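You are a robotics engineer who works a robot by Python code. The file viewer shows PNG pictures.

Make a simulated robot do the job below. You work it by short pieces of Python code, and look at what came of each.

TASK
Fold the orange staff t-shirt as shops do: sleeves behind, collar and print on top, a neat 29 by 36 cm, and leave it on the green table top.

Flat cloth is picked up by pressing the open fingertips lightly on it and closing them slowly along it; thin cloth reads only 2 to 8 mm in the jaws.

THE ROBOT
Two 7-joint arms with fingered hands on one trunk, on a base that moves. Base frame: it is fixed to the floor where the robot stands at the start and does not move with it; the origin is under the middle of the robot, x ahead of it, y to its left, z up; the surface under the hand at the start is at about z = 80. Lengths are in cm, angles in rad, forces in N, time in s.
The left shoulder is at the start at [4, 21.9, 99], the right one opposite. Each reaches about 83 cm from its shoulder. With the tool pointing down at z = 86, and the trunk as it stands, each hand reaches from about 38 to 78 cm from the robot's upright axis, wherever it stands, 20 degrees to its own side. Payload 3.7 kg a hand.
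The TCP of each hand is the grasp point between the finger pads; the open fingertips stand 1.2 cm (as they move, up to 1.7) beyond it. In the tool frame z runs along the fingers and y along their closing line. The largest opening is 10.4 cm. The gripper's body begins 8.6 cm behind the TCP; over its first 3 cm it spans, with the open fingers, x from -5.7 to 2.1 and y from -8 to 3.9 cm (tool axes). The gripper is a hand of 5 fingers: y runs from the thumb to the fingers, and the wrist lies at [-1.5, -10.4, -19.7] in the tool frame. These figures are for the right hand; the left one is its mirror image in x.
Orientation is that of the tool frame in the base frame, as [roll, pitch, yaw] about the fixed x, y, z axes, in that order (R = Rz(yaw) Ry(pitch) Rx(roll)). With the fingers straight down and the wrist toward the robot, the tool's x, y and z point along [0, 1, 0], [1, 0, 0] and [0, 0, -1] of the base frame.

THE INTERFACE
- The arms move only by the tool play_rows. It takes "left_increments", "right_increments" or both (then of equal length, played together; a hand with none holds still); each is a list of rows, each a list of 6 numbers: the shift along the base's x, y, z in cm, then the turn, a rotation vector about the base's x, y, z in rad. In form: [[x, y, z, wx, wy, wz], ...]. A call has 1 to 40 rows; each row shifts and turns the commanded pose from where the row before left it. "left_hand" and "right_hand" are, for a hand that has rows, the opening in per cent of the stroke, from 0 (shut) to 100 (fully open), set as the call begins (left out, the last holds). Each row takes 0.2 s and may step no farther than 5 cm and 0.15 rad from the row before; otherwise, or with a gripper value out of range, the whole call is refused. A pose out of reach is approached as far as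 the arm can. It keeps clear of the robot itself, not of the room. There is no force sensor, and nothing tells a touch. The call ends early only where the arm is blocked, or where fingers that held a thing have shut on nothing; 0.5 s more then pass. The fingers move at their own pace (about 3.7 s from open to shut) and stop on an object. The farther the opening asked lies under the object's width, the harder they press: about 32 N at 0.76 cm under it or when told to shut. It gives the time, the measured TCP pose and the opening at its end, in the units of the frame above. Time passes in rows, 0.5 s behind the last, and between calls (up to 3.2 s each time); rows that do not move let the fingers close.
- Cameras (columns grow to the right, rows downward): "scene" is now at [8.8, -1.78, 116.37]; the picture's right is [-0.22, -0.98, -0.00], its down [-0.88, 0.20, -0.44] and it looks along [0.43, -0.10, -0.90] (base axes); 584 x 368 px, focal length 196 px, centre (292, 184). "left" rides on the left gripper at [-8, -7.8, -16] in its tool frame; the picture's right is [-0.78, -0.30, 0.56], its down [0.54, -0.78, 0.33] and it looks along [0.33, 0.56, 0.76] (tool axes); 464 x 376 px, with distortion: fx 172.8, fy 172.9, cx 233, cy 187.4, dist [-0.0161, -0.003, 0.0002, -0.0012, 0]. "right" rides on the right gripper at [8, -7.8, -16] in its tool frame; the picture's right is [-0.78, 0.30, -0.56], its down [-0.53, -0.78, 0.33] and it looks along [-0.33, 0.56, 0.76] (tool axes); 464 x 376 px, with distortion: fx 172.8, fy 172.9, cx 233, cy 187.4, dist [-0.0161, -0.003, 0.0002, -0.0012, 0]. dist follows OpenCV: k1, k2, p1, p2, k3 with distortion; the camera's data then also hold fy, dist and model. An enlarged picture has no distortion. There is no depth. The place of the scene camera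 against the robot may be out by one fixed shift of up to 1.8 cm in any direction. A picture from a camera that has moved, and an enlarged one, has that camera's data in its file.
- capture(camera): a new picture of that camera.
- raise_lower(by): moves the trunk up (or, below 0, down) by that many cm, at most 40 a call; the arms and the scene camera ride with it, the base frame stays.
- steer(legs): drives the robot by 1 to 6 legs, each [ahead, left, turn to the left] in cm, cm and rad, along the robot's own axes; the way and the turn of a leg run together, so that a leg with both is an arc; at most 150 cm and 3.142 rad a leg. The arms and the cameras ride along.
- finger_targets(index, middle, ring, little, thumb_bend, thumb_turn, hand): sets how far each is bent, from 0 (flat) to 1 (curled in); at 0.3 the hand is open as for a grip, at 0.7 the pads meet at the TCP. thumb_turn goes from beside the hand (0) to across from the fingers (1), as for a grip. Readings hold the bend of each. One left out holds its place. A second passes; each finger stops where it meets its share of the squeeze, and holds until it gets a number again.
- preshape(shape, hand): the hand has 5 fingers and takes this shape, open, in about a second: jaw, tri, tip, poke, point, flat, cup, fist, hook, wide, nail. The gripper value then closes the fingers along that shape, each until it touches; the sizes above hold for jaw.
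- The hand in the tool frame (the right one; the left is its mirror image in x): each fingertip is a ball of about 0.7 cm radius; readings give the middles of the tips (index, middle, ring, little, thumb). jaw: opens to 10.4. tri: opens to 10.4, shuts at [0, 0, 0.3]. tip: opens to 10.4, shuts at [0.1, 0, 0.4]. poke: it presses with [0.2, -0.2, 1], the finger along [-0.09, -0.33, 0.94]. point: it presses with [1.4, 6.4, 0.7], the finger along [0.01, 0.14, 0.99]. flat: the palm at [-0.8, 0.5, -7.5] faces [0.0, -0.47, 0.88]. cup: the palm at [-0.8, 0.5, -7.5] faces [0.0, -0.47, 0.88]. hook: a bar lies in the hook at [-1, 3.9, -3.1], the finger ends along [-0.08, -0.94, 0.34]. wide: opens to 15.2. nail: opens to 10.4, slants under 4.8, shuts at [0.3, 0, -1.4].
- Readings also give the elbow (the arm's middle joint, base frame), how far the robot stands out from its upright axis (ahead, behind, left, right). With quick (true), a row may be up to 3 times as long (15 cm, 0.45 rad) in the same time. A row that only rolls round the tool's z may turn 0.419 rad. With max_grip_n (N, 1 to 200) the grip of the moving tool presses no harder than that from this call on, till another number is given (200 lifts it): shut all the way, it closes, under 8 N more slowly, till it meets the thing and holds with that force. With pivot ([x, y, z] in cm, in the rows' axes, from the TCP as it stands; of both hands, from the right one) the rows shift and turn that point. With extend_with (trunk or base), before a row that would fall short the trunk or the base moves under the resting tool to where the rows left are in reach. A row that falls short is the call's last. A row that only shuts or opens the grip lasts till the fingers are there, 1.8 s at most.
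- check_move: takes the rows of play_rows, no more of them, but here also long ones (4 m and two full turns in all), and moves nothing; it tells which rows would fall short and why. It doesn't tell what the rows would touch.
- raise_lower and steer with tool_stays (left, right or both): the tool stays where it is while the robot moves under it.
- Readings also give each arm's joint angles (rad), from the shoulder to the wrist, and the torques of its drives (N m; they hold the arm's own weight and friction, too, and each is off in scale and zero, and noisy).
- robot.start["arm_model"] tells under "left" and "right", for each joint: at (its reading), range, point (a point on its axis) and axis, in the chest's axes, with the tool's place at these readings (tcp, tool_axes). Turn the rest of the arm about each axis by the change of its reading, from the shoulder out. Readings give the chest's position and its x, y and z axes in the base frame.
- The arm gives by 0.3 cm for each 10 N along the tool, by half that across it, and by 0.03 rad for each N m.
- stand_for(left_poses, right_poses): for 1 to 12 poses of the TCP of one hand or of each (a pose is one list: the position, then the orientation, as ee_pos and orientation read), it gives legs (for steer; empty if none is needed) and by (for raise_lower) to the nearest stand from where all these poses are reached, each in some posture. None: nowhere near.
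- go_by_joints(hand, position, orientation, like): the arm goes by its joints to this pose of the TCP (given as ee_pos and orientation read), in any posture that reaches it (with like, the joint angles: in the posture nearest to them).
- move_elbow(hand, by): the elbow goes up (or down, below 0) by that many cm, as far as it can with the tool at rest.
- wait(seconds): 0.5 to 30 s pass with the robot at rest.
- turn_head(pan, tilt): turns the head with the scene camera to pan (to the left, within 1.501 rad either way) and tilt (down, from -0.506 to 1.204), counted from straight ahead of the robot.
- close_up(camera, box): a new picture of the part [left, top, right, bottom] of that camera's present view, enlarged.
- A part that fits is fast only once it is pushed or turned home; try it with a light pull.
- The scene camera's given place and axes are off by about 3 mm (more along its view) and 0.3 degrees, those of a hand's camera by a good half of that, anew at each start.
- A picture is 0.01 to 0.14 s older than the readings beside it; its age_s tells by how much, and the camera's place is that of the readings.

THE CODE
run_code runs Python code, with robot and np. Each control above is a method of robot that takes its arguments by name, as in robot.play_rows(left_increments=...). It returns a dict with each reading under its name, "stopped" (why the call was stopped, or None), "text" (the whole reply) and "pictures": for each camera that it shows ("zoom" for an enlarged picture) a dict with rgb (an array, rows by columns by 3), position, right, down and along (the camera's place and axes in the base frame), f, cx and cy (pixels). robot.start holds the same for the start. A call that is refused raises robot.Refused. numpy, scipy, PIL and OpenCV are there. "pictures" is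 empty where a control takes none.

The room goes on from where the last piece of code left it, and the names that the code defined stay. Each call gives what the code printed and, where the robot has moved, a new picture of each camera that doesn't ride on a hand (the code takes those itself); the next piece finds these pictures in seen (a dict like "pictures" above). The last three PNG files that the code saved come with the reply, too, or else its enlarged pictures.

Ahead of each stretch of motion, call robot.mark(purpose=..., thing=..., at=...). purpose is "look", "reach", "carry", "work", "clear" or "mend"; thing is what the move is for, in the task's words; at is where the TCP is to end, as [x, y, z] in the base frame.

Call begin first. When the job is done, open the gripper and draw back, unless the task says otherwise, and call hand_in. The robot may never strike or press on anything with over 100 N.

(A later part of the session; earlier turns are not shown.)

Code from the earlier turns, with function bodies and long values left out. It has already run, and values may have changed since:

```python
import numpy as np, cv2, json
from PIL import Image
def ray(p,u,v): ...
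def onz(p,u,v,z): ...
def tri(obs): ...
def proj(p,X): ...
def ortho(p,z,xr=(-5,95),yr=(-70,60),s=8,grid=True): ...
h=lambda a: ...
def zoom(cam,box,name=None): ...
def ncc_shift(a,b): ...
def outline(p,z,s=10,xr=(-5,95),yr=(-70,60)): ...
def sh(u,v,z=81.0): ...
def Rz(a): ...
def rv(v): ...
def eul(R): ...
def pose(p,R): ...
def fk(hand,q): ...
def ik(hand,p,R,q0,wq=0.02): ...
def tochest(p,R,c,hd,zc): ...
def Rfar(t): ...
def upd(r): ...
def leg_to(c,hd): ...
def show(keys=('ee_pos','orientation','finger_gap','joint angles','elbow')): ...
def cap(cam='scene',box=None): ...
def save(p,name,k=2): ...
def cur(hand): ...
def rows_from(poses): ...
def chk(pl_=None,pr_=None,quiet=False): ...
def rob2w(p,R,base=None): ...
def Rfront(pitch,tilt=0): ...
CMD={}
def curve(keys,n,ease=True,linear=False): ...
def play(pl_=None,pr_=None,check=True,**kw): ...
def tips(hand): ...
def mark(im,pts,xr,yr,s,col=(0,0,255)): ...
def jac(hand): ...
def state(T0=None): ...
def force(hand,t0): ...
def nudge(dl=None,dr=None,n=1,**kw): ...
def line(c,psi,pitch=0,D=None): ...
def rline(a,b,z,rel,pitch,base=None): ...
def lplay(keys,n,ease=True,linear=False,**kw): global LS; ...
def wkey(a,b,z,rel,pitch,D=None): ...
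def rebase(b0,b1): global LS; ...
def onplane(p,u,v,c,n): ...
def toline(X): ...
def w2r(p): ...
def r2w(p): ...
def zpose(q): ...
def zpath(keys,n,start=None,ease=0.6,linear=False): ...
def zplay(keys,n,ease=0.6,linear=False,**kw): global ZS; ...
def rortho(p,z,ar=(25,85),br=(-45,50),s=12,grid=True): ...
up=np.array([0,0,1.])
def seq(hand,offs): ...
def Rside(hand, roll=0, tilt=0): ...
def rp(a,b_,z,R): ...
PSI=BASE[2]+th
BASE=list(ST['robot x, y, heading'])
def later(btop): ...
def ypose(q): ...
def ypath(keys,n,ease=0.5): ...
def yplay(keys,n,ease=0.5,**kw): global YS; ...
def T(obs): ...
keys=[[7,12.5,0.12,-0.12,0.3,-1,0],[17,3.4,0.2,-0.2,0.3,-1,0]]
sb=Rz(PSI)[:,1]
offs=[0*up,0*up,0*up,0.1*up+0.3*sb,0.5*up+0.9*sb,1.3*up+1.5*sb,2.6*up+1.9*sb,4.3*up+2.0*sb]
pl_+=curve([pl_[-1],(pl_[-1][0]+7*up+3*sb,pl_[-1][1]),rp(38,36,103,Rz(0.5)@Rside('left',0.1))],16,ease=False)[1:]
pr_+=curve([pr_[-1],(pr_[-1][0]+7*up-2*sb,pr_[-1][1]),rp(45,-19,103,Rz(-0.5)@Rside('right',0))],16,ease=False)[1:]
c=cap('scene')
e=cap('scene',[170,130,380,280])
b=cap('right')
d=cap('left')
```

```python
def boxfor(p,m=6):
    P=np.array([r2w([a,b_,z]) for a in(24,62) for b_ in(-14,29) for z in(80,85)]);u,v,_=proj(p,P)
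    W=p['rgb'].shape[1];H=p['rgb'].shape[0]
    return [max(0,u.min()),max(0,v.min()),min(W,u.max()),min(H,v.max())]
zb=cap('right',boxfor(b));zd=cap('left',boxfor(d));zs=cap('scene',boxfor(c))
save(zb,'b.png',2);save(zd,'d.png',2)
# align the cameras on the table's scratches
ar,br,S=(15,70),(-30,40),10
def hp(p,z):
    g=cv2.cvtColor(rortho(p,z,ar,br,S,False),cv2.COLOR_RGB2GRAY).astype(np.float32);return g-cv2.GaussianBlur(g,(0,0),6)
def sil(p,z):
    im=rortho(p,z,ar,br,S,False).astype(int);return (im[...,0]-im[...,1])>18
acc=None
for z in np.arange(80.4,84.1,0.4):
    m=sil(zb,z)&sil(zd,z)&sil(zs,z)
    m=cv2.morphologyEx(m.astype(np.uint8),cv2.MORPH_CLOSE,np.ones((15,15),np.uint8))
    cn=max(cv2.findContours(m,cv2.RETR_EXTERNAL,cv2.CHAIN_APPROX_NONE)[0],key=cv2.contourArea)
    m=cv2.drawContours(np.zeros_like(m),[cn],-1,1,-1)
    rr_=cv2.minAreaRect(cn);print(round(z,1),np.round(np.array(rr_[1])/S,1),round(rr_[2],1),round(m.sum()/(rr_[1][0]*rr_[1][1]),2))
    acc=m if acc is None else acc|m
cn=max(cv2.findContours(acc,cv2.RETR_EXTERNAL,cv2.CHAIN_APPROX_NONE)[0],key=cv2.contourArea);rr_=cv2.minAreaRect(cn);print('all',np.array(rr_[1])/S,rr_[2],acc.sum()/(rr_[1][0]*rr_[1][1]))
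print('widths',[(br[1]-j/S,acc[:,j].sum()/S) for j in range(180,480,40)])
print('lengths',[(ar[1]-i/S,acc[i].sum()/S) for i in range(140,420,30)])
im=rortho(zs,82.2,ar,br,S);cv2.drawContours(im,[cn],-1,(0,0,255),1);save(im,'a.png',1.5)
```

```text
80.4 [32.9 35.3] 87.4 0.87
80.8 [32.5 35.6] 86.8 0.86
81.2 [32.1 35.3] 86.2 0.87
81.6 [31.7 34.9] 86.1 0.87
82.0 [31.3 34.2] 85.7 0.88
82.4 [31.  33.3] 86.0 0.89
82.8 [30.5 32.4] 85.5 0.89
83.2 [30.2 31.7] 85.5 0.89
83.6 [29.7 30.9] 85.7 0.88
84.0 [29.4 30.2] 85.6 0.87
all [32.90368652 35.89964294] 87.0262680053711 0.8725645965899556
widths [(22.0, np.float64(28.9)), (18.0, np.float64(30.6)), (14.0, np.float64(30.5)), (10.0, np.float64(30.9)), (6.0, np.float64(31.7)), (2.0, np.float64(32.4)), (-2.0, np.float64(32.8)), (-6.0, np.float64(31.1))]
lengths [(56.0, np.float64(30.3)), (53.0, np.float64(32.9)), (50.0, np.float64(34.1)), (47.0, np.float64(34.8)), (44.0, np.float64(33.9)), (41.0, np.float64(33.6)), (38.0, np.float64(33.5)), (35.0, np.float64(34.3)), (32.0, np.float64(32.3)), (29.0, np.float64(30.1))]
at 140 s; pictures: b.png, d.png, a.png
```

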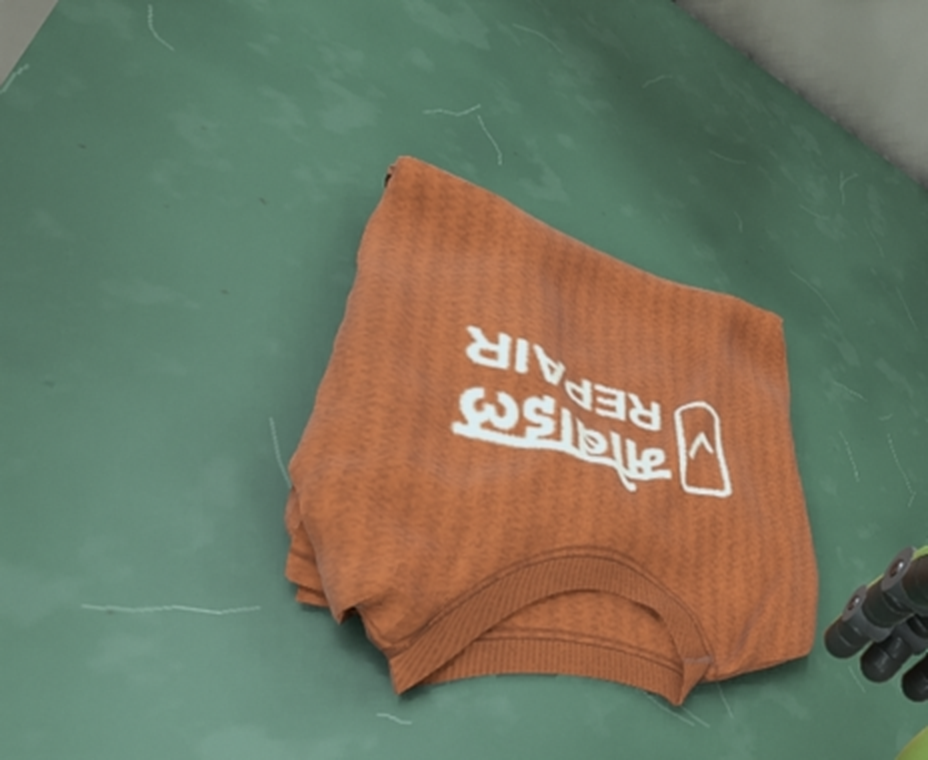

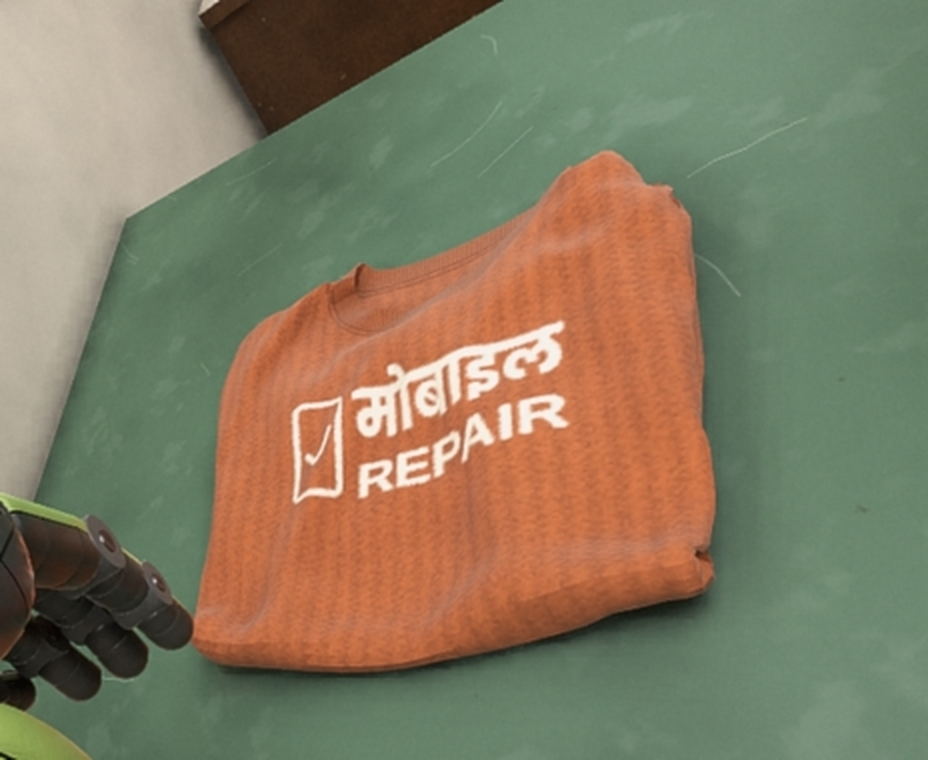

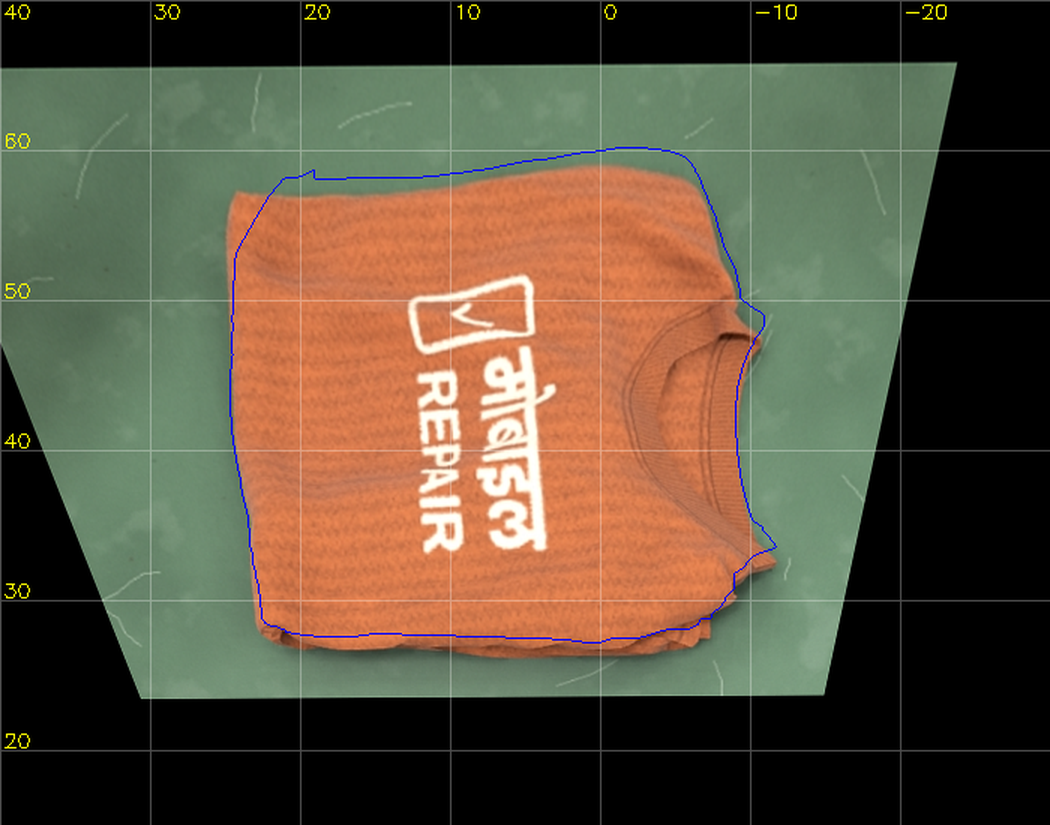

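```python
def patch(p,z,a,b_,r=5,s=14):
    g=cv2.cvtColor(rortho(p,z,(a-r,a+r),(b_-r,b_+r),s,False),cv2.COLOR_RGB2GRAY).astype(np.float32);return cv2.GaussianBlur(g,(0,0),1.2)-cv2.GaussianBlur(g,(0,0),8)
def off(p,q,z,a,b_,r=4,s=14):
    t=patch(p,z,a,b_,r,s);w=patch(q,z,a,b_,r+2,s);R=cv2.matchTemplate(w,t,cv2.TM_CCOEFF_NORMED);_,mx,_,l=cv2.minMaxLoc(R)
    return np.round([-(l[1]-2*s)/s,-(l[0]-2*s)/s,mx],2)
zs2=cap('scene',[150,120,420,290])
for a,b_ in ((31,32),(23,-6),(38,-20),(64,20),(23,20)):
    print((a,b_),'right vs scene',off(zs2,b,80.05,a,b_),'left vs scene',off(zs2,d,80.05,a,b_))
pts=dict(far_fold_corner=[(zs,None),(zb,(782,318))])
def T2_(obs):
    X,er=tri([(p,h(u),h(v)) for p,u,v in obs]);return np.round(w2r(X),1),er
print('far fold corner',T2_([(e,347,188),(zb,782,317),(zd,193,638)]))
print('near fold corner',T2_([(e,257,602),(zb,403,156),(zd,712,572)]))
print('far shoulder',T2_([(e,782,186),(zb,811,654)]))
print('collar far',T2_([(e,860,305),(zb,680,706)]),'collar near',T2_([(e,909,526),(zb,399,694)]))
print('hem corner near',T2_([(e,838,617),(zb,298,602)]),T2_([(e,816,629),(zb,287,578)]))
print('box',T2_([(e,621,253),(zb,730,493),(zd,294,408)]),T2_([(e,499,270),(zb,712,406),(zd,296,501)]))
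print('text end',T2_([(e,628,506),(zb,454,428),(zd,563,323)]),T2_([(e,483,510),(zb,468,328),(zd,567,424)]))
print('collar front',T2_([(e,718,360),(zb,572,546)]))
for z in (81,82,83,84):
    print(z,'scene',np.round(w2r(onz(e,h(690),h(173),z)),1),'right',[np.round(w2r(onz(zb,h(u),h(v),z)),1).tolist() for u,v in((817,570),(818,610))],'left',np.round(w2r(onz(zd,h(228),h(375),z)),1))
```

```text
(31, 32) right vs scene [1.21 0.57 0.75] left vs scene [ 0.07 -0.57  0.89]
(23, -6) right vs scene [-2.   -0.21  0.24] left vs scene [-2.  -2.   0.2]
(38, -20) right vs scene [0.43 0.07 0.86] left vs scene [0.07 0.36 0.44]
(64, 20) right vs scene [ 1.14 -0.29  0.49] left vs scene [-1.64 -0.21  0.18]
(23, 20) right vs scene [-1.79  0.21  0.33] left vs scene [-2.    1.79  0.15]
far fold corner (array([55.3, 23. , 84.4]), [0.24, 0.84, 0.75])
near fold corner (array([27.9, 22. , 83.9]), [0.41, 1.14, 0.75])
far shoulder (array([58.7, -6.5, 81.5]), [0.29, 0.29])
collar far (array([ 48.9, -11.2,  80.3]), [0.23, 0.23]) collar near (array([ 33.5, -12. ,  80.4]), [0.33, 0.33])
hem corner near (array([28.5, -7.5, 80. ]), [0.37, 0.37]) (array([27.9, -6.2, 80. ]), [0.37, 0.37])
box (array([51.1,  4.6, 83.1]), [0.24, 0.6, 0.39]) (array([49.9, 12.5, 82.6]), [0.22, 0.57, 0.38])
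text end (array([33.6,  3.8, 82.6]), [0.28, 0.62, 0.36]) (array([33.3, 11.5, 82.8]), [0.35, 0.67, 0.37])
collar front (array([41.6, -1.9, 83.2]), [0.73, 0.73])
81 scene [60.1 -0.  81. ] right [[60.5, 1.4, 81.0], [60.3, -2.3, 81.0]] left [59.4 -3.5 81. ]
82 scene [59.1 -0.  82. ] right [[59.8, 0.8, 82.0], [59.6, -2.8, 82.0]] left [58.5 -2.3 82. ]
83 scene [58.1  0.  83. ] right [[59.1, 0.1, 83.0], [58.9, -3.3, 83.0]] left [57.6 -1.1 83. ]
84 scene [57.2  0.1 84. ] right [[58.4, -0.5, 84.0], [58.3, -3.9, 84.0]] left [56.7  0.  84. ]
at 140 s; pictures: 276_zoom.png
```

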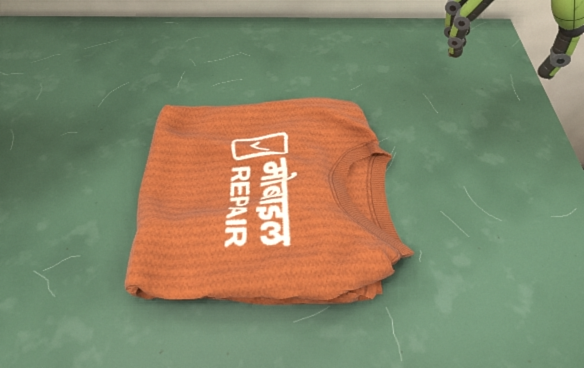

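```python
tgt=rp(60,-9,103,Rfront(-0.5,0))
pr_=curve([CMD['right'],tgt],14)
print(np.abs(rows_from(pr_)).max(0).round(2))
robot.mark(purpose='look',thing='orange t-shirt: its far edge, to measure the width',at=tgt[0].tolist())
r=play(None,pr_);show()
b2=cap('right');print(np.round(w2r(b2['position']),1))
zb2=cap('right',boxfor(b2));save(zb2,'b.png',2)
Image.fromarray(rortho(b2,82.0,(20,70),(-25,35),16)).save('a.png')
```

```text
[1.41 0.76 0.   0.02 0.04 0.1 ]
left ee_pos=[36.55, 13.07, 102.93] orientation=[3.037, 0.002, 0.445] finger_gap=7.12 joint angles=[1.491, 1.583, -1.203, 1.874, 2.157, -1.278, -0.738] elbow=[5.6, 33.69, 113.5]
right ee_pos=[54.32, -33.85, 102.93] orientation=[-2.637, 0.005, 1.479] finger_gap=7.18 joint angles=[1.831, 0.148, -1.695, 0.707, 1.724, -1.592, 0.555] elbow=[27.61, -46.91, 120.9]
t 143.0 base [-4.57, -19.33, -0.093] chest [-4.45, -19.09, 112.91] out [68.0, 36.0, 60.0, 31.0]
[ 60.9  -0.9 120.7]
at 143 s; pictures: scene, b.png, a.png
```

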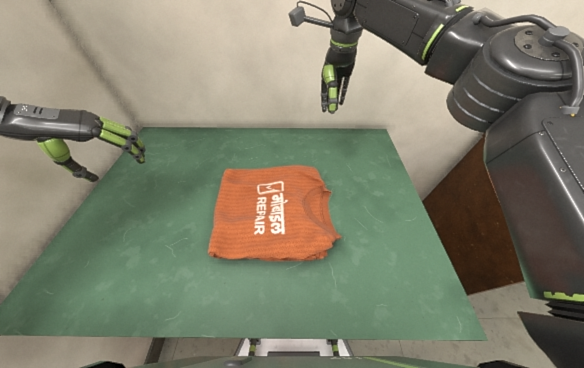

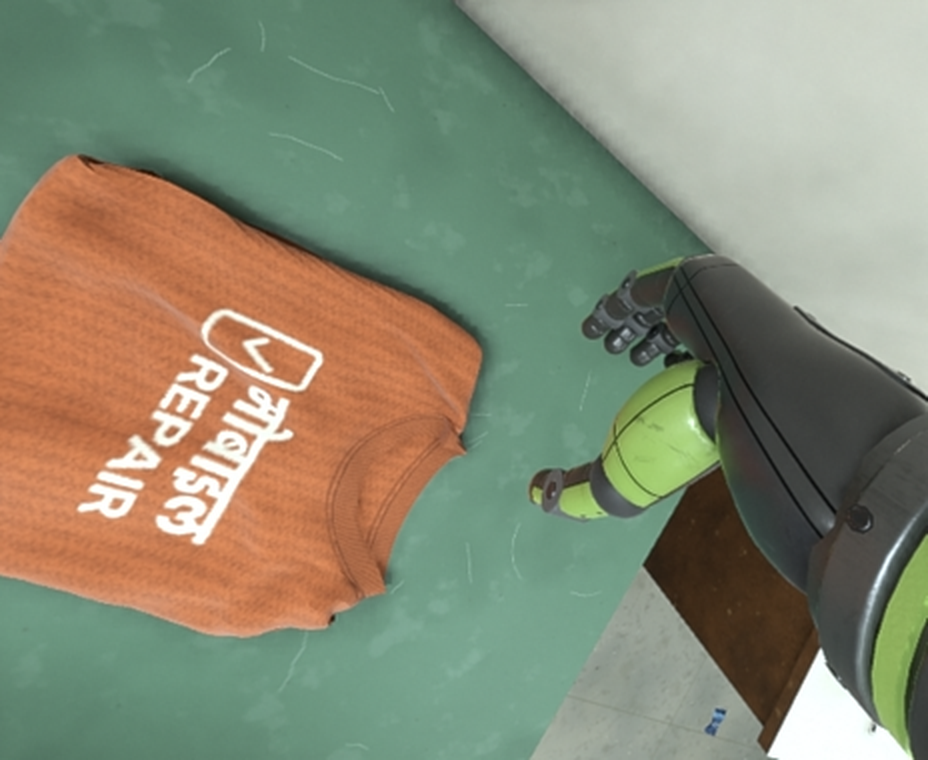

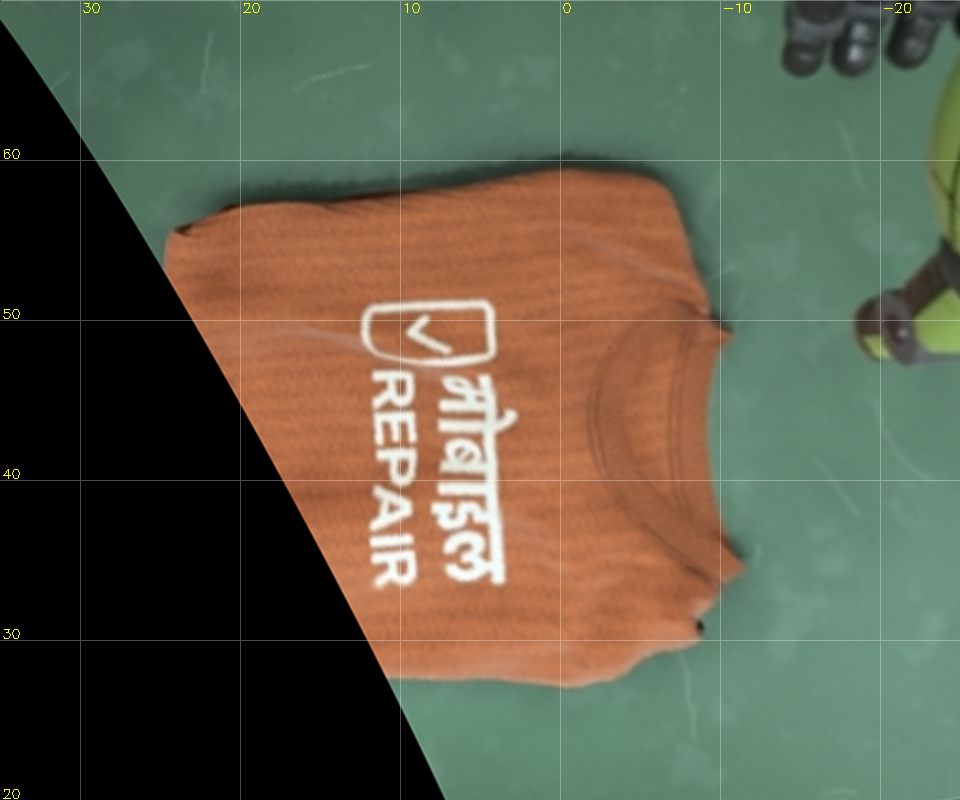

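```python
RT=Rz(-0.075)@Rside('right',0,0.3)
p1=curve([CMD['right'],rp(63.2,-1.2,89,Rz(-0.2)@RT),rp(62.6,-0.3,81.6,RT)],20)
p2=curve([p1[-1],rp(57.9,-0.3,81.6,RT)],10,ease=True)
print(np.abs(rows_from(p1)).max(0).round(2));chk(None,p1[1:]+p2[1:])
robot.mark(purpose='reach',thing='orange t-shirt: behind the bulge of its far edge',at=p1[-1][0].tolist())
r=play(None,p1,right_hand=60)
print(np.round([w2r(t) for t in tips('right')],1))
if r is not None:
    robot.mark(purpose='work',thing='orange t-shirt: tuck the far edge in to 29 cm',at=p2[-1][0].tolist())
    r=play(None,p2);print(np.round([w2r(t) for t in tips('right')],1))
b=cap('right');save(b,'b.png',2)
e=cap('scene',[170,110,380,280]);save(e,'c.png',2)
zd2=cap('left',boxfor(d));save(zd2,'d.png',2)
```

```text
[0.4  0.61 1.62 0.   0.05 0.11]
every row is in reach
[[62.2  3.6 81. ]
 [63.9  3.5 81.5]
 [65.2  3.5 82.3]
 [66.3  3.6 83.9]
 [62.5 -4.2 81.2]]
[[57.6  3.5 81. ]
 [59.3  3.4 81.5]
 [60.6  3.4 82.3]
 [61.7  3.5 83.9]
 [57.9 -4.3 81.2]]
at 150 s; pictures: scene, b.png, c.png, d.png
```

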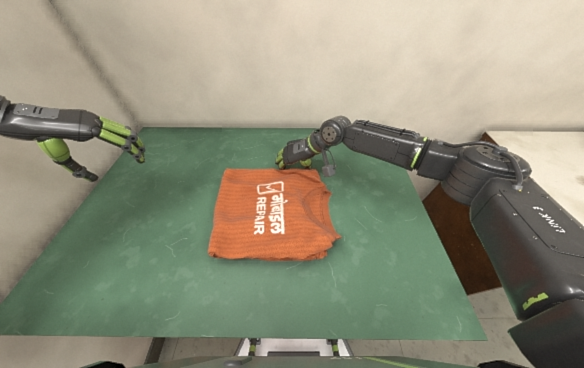

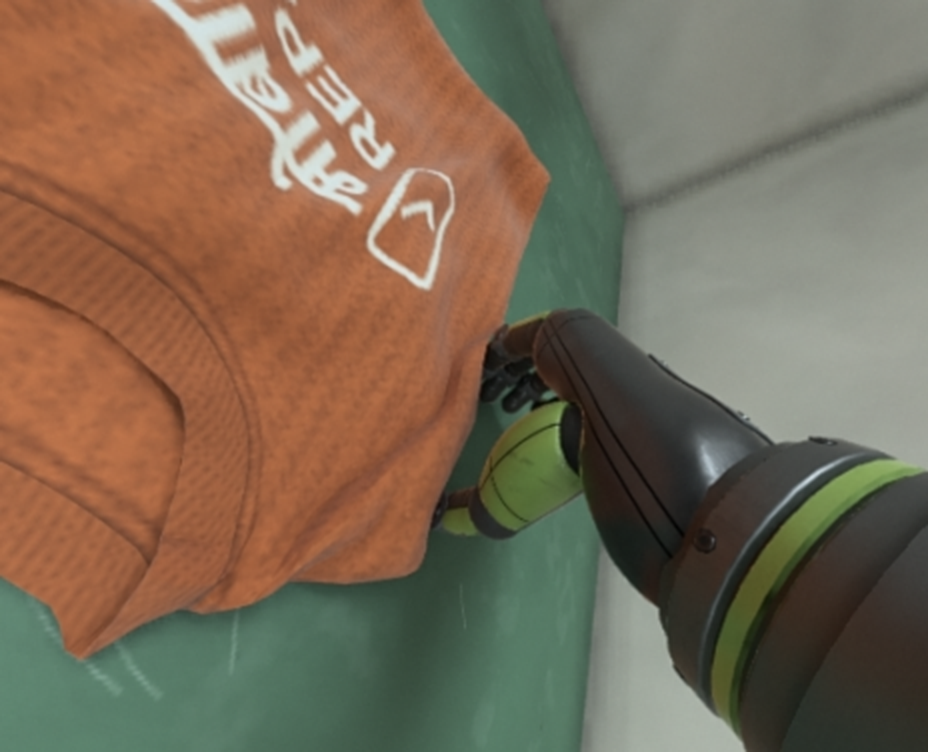

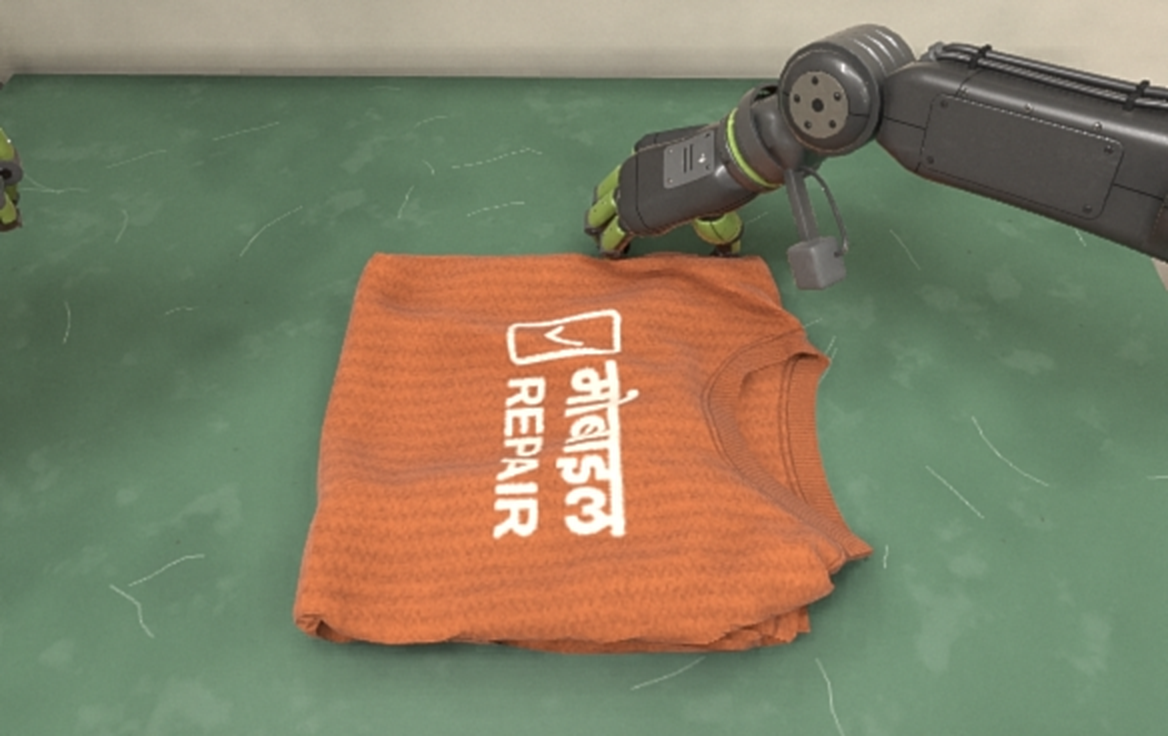

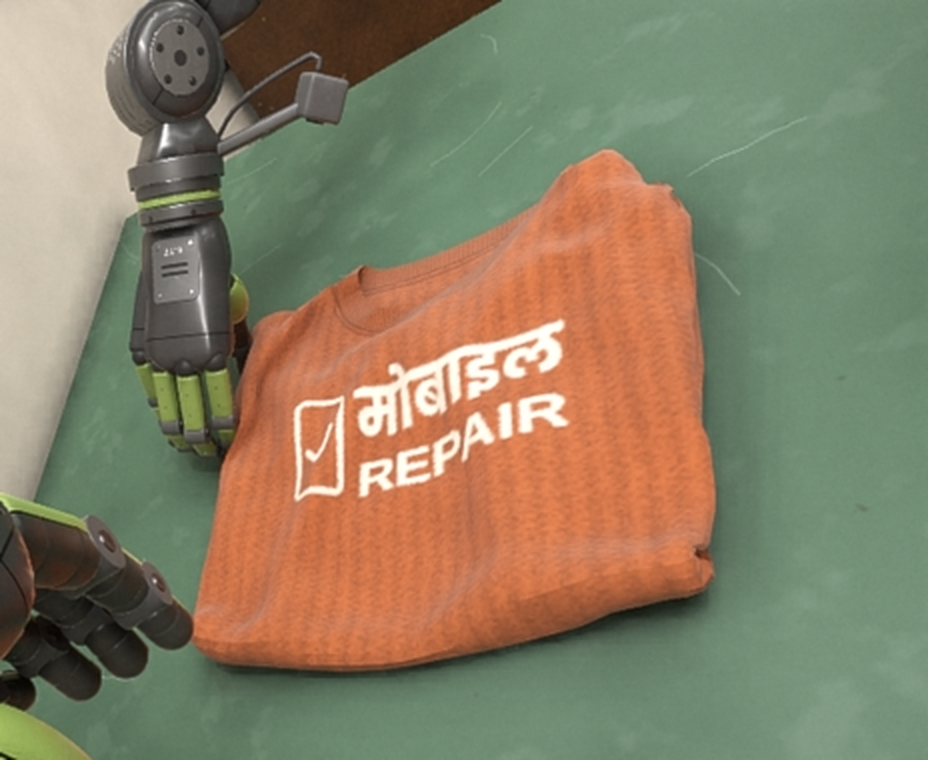

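```python
p2=curve([CMD['right'],rp(57.2,-0.3,81.6,RT)],3,ease=False)
robot.mark(purpose='work',thing='orange t-shirt: tuck the far edge in to 29 cm',at=p2[-1][0].tolist())
play(None,p2)
tgt=rp(58,-5,104,Rfront(-0.5,0))
p3=curve([CMD['right'],rp(61,-0.3,81.9,RT)],5)+curve([rp(61,-0.3,81.9,RT),rp(62,-1,89,Rz(-0.2)@RT),tgt],18)[1:]
robot.mark(purpose='clear',thing='orange t-shirt: draw the hand off',at=tgt[0].tolist())
play(None,p3,right_hand=100);show()
b2=cap('right');print(np.round(w2r(b2['position']),1))
Image.fromarray(rortho(b2,82.3,(20,70),(-25,35),16)).save('a.png')
c=cap('scene');e=cap('scene',[170,130,380,280]);save(e,'c.png',2)
zb2=cap('right',boxfor(b2));save(zb2,'b.png',2)
```

```text
left ee_pos=[36.55, 13.05, 102.93] orientation=[3.037, 0.002, 0.445] finger_gap=7.12 joint angles=[1.491, 1.583, -1.204, 1.873, 2.157, -1.276, -0.74] elbow=[5.62, 33.6, 113.61]
right ee_pos=[52.72, -29.66, 103.96] orientation=[-2.642, -0.002, 1.477] finger_gap=9.8 joint angles=[1.864, 0.12, -1.7, 0.801, 1.754, -1.59, 0.679] elbow=[27.5, -45.99, 121.89]
t 155.9 base [-4.57, -19.33, -0.093] chest [-4.47, -19.11, 112.94] out [67.0, 36.0, 60.0, 30.0]
[ 58.9   3.  121.8]
at 156 s; pictures: scene, a.png, c.png, b.png
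```

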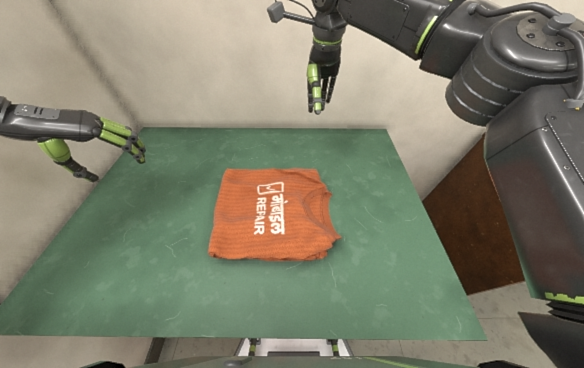

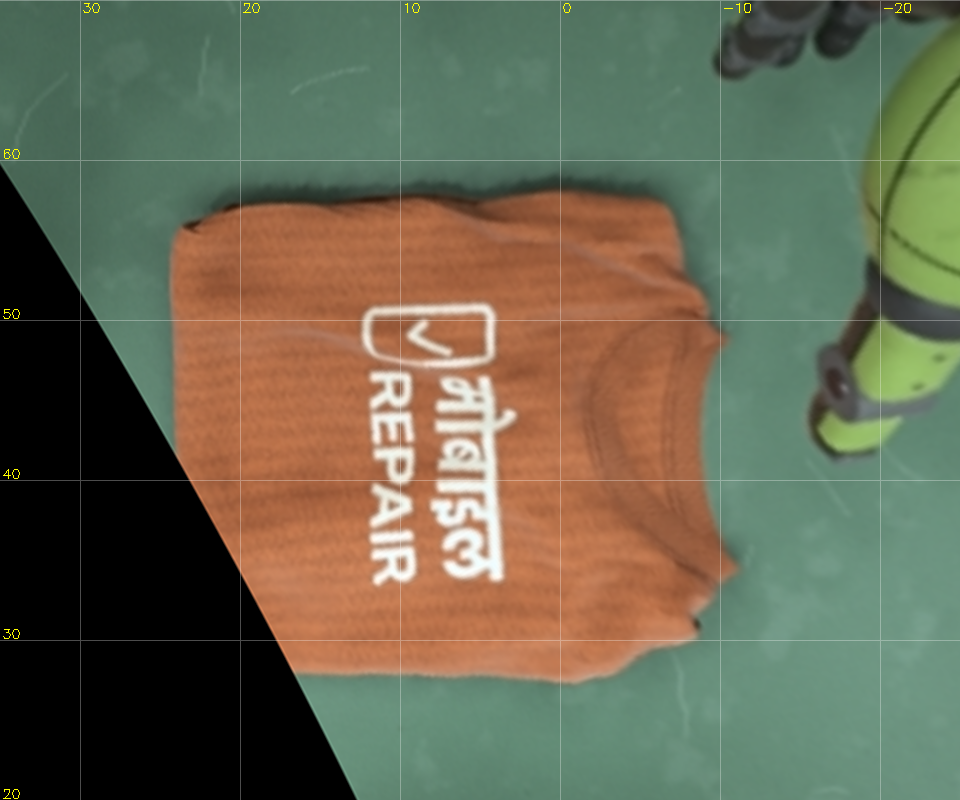

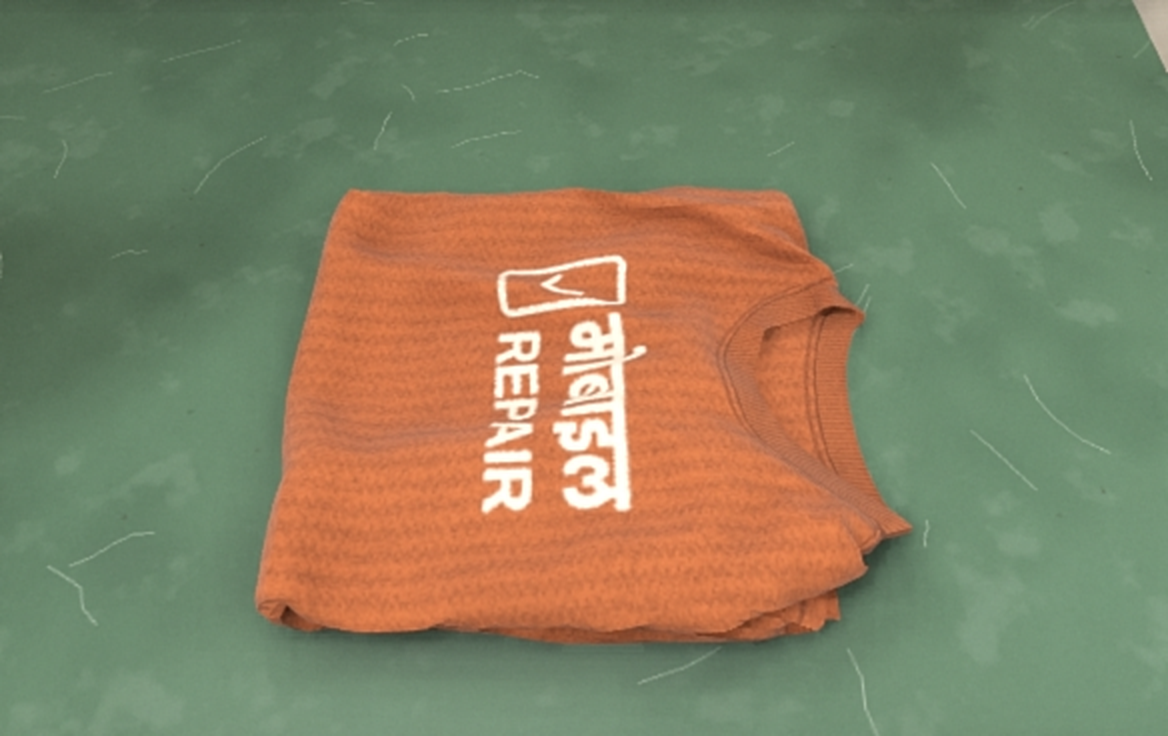

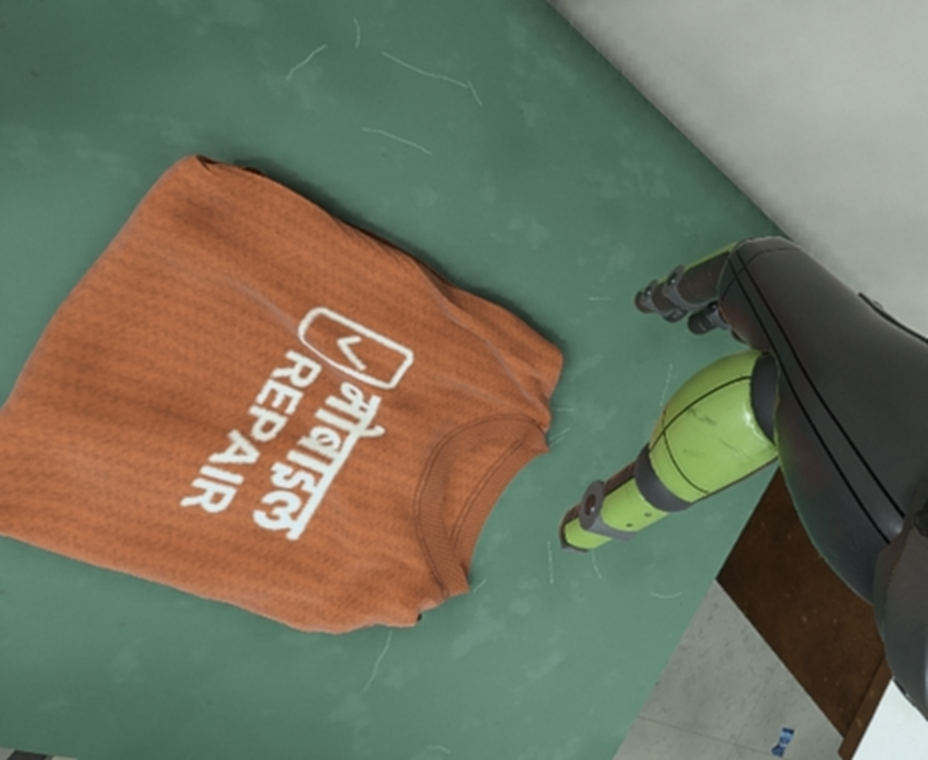

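```python
tr=rp(44,-27,108,Rfront(0,0));tl=(CMD['left'][0]+4*up-2*Rz(BASE[2])[:,0]-1.5*Rz(BASE[2])[:,1],CMD['left'][1])
robot.mark(purpose='clear',thing='hands away from the folded t-shirt',at=tr[0].tolist())
r=play(curve([CMD['left'],tl],12),curve([CMD['right'],tr],12),left_hand=100,right_hand=100);show()
e=cap('scene',[170,130,380,280]);save(e,'c.png',2)
```

```text
left ee_pos=[34.38, 11.71, 106.91] orientation=[3.044, -0.002, 0.445] finger_gap=10.4 joint angles=[1.552, 1.583, -1.121, 1.925, 2.168, -1.367, -0.616] elbow=[5.5, 33.7, 113.81]
right ee_pos=[36.64, -50.31, 107.99] orientation=[-3.14, -0.002, 1.478] finger_gap=9.8 joint angles=[2.136, 1.196, -1.686, 2.108, 1.447, -1.424, 0.93] elbow=[6.3, -71.18, 120.0]
t 159.0 base [-4.57, -19.33, -0.093] chest [-4.61, -19.28, 112.94] out [52.0, 36.0, 60.0, 57.0]
at 159 s; pictures: scene, c.png
```

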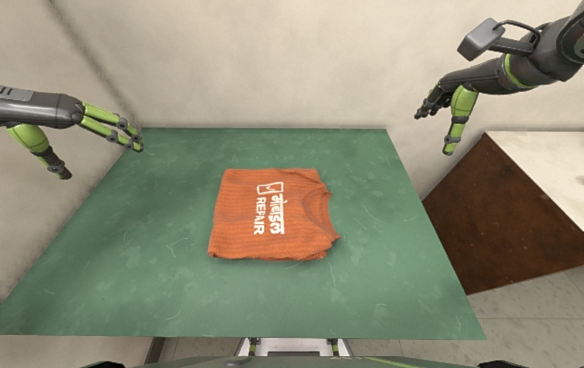

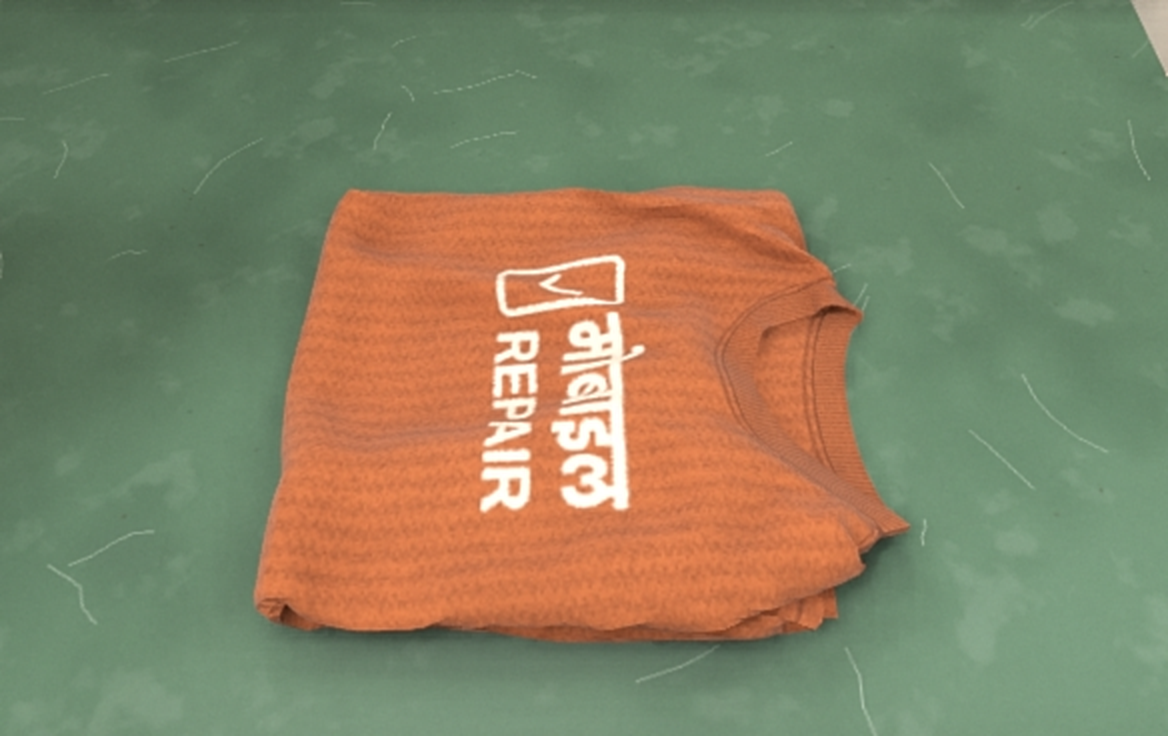

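Request:
hand_in()

```text
Handed in.
```

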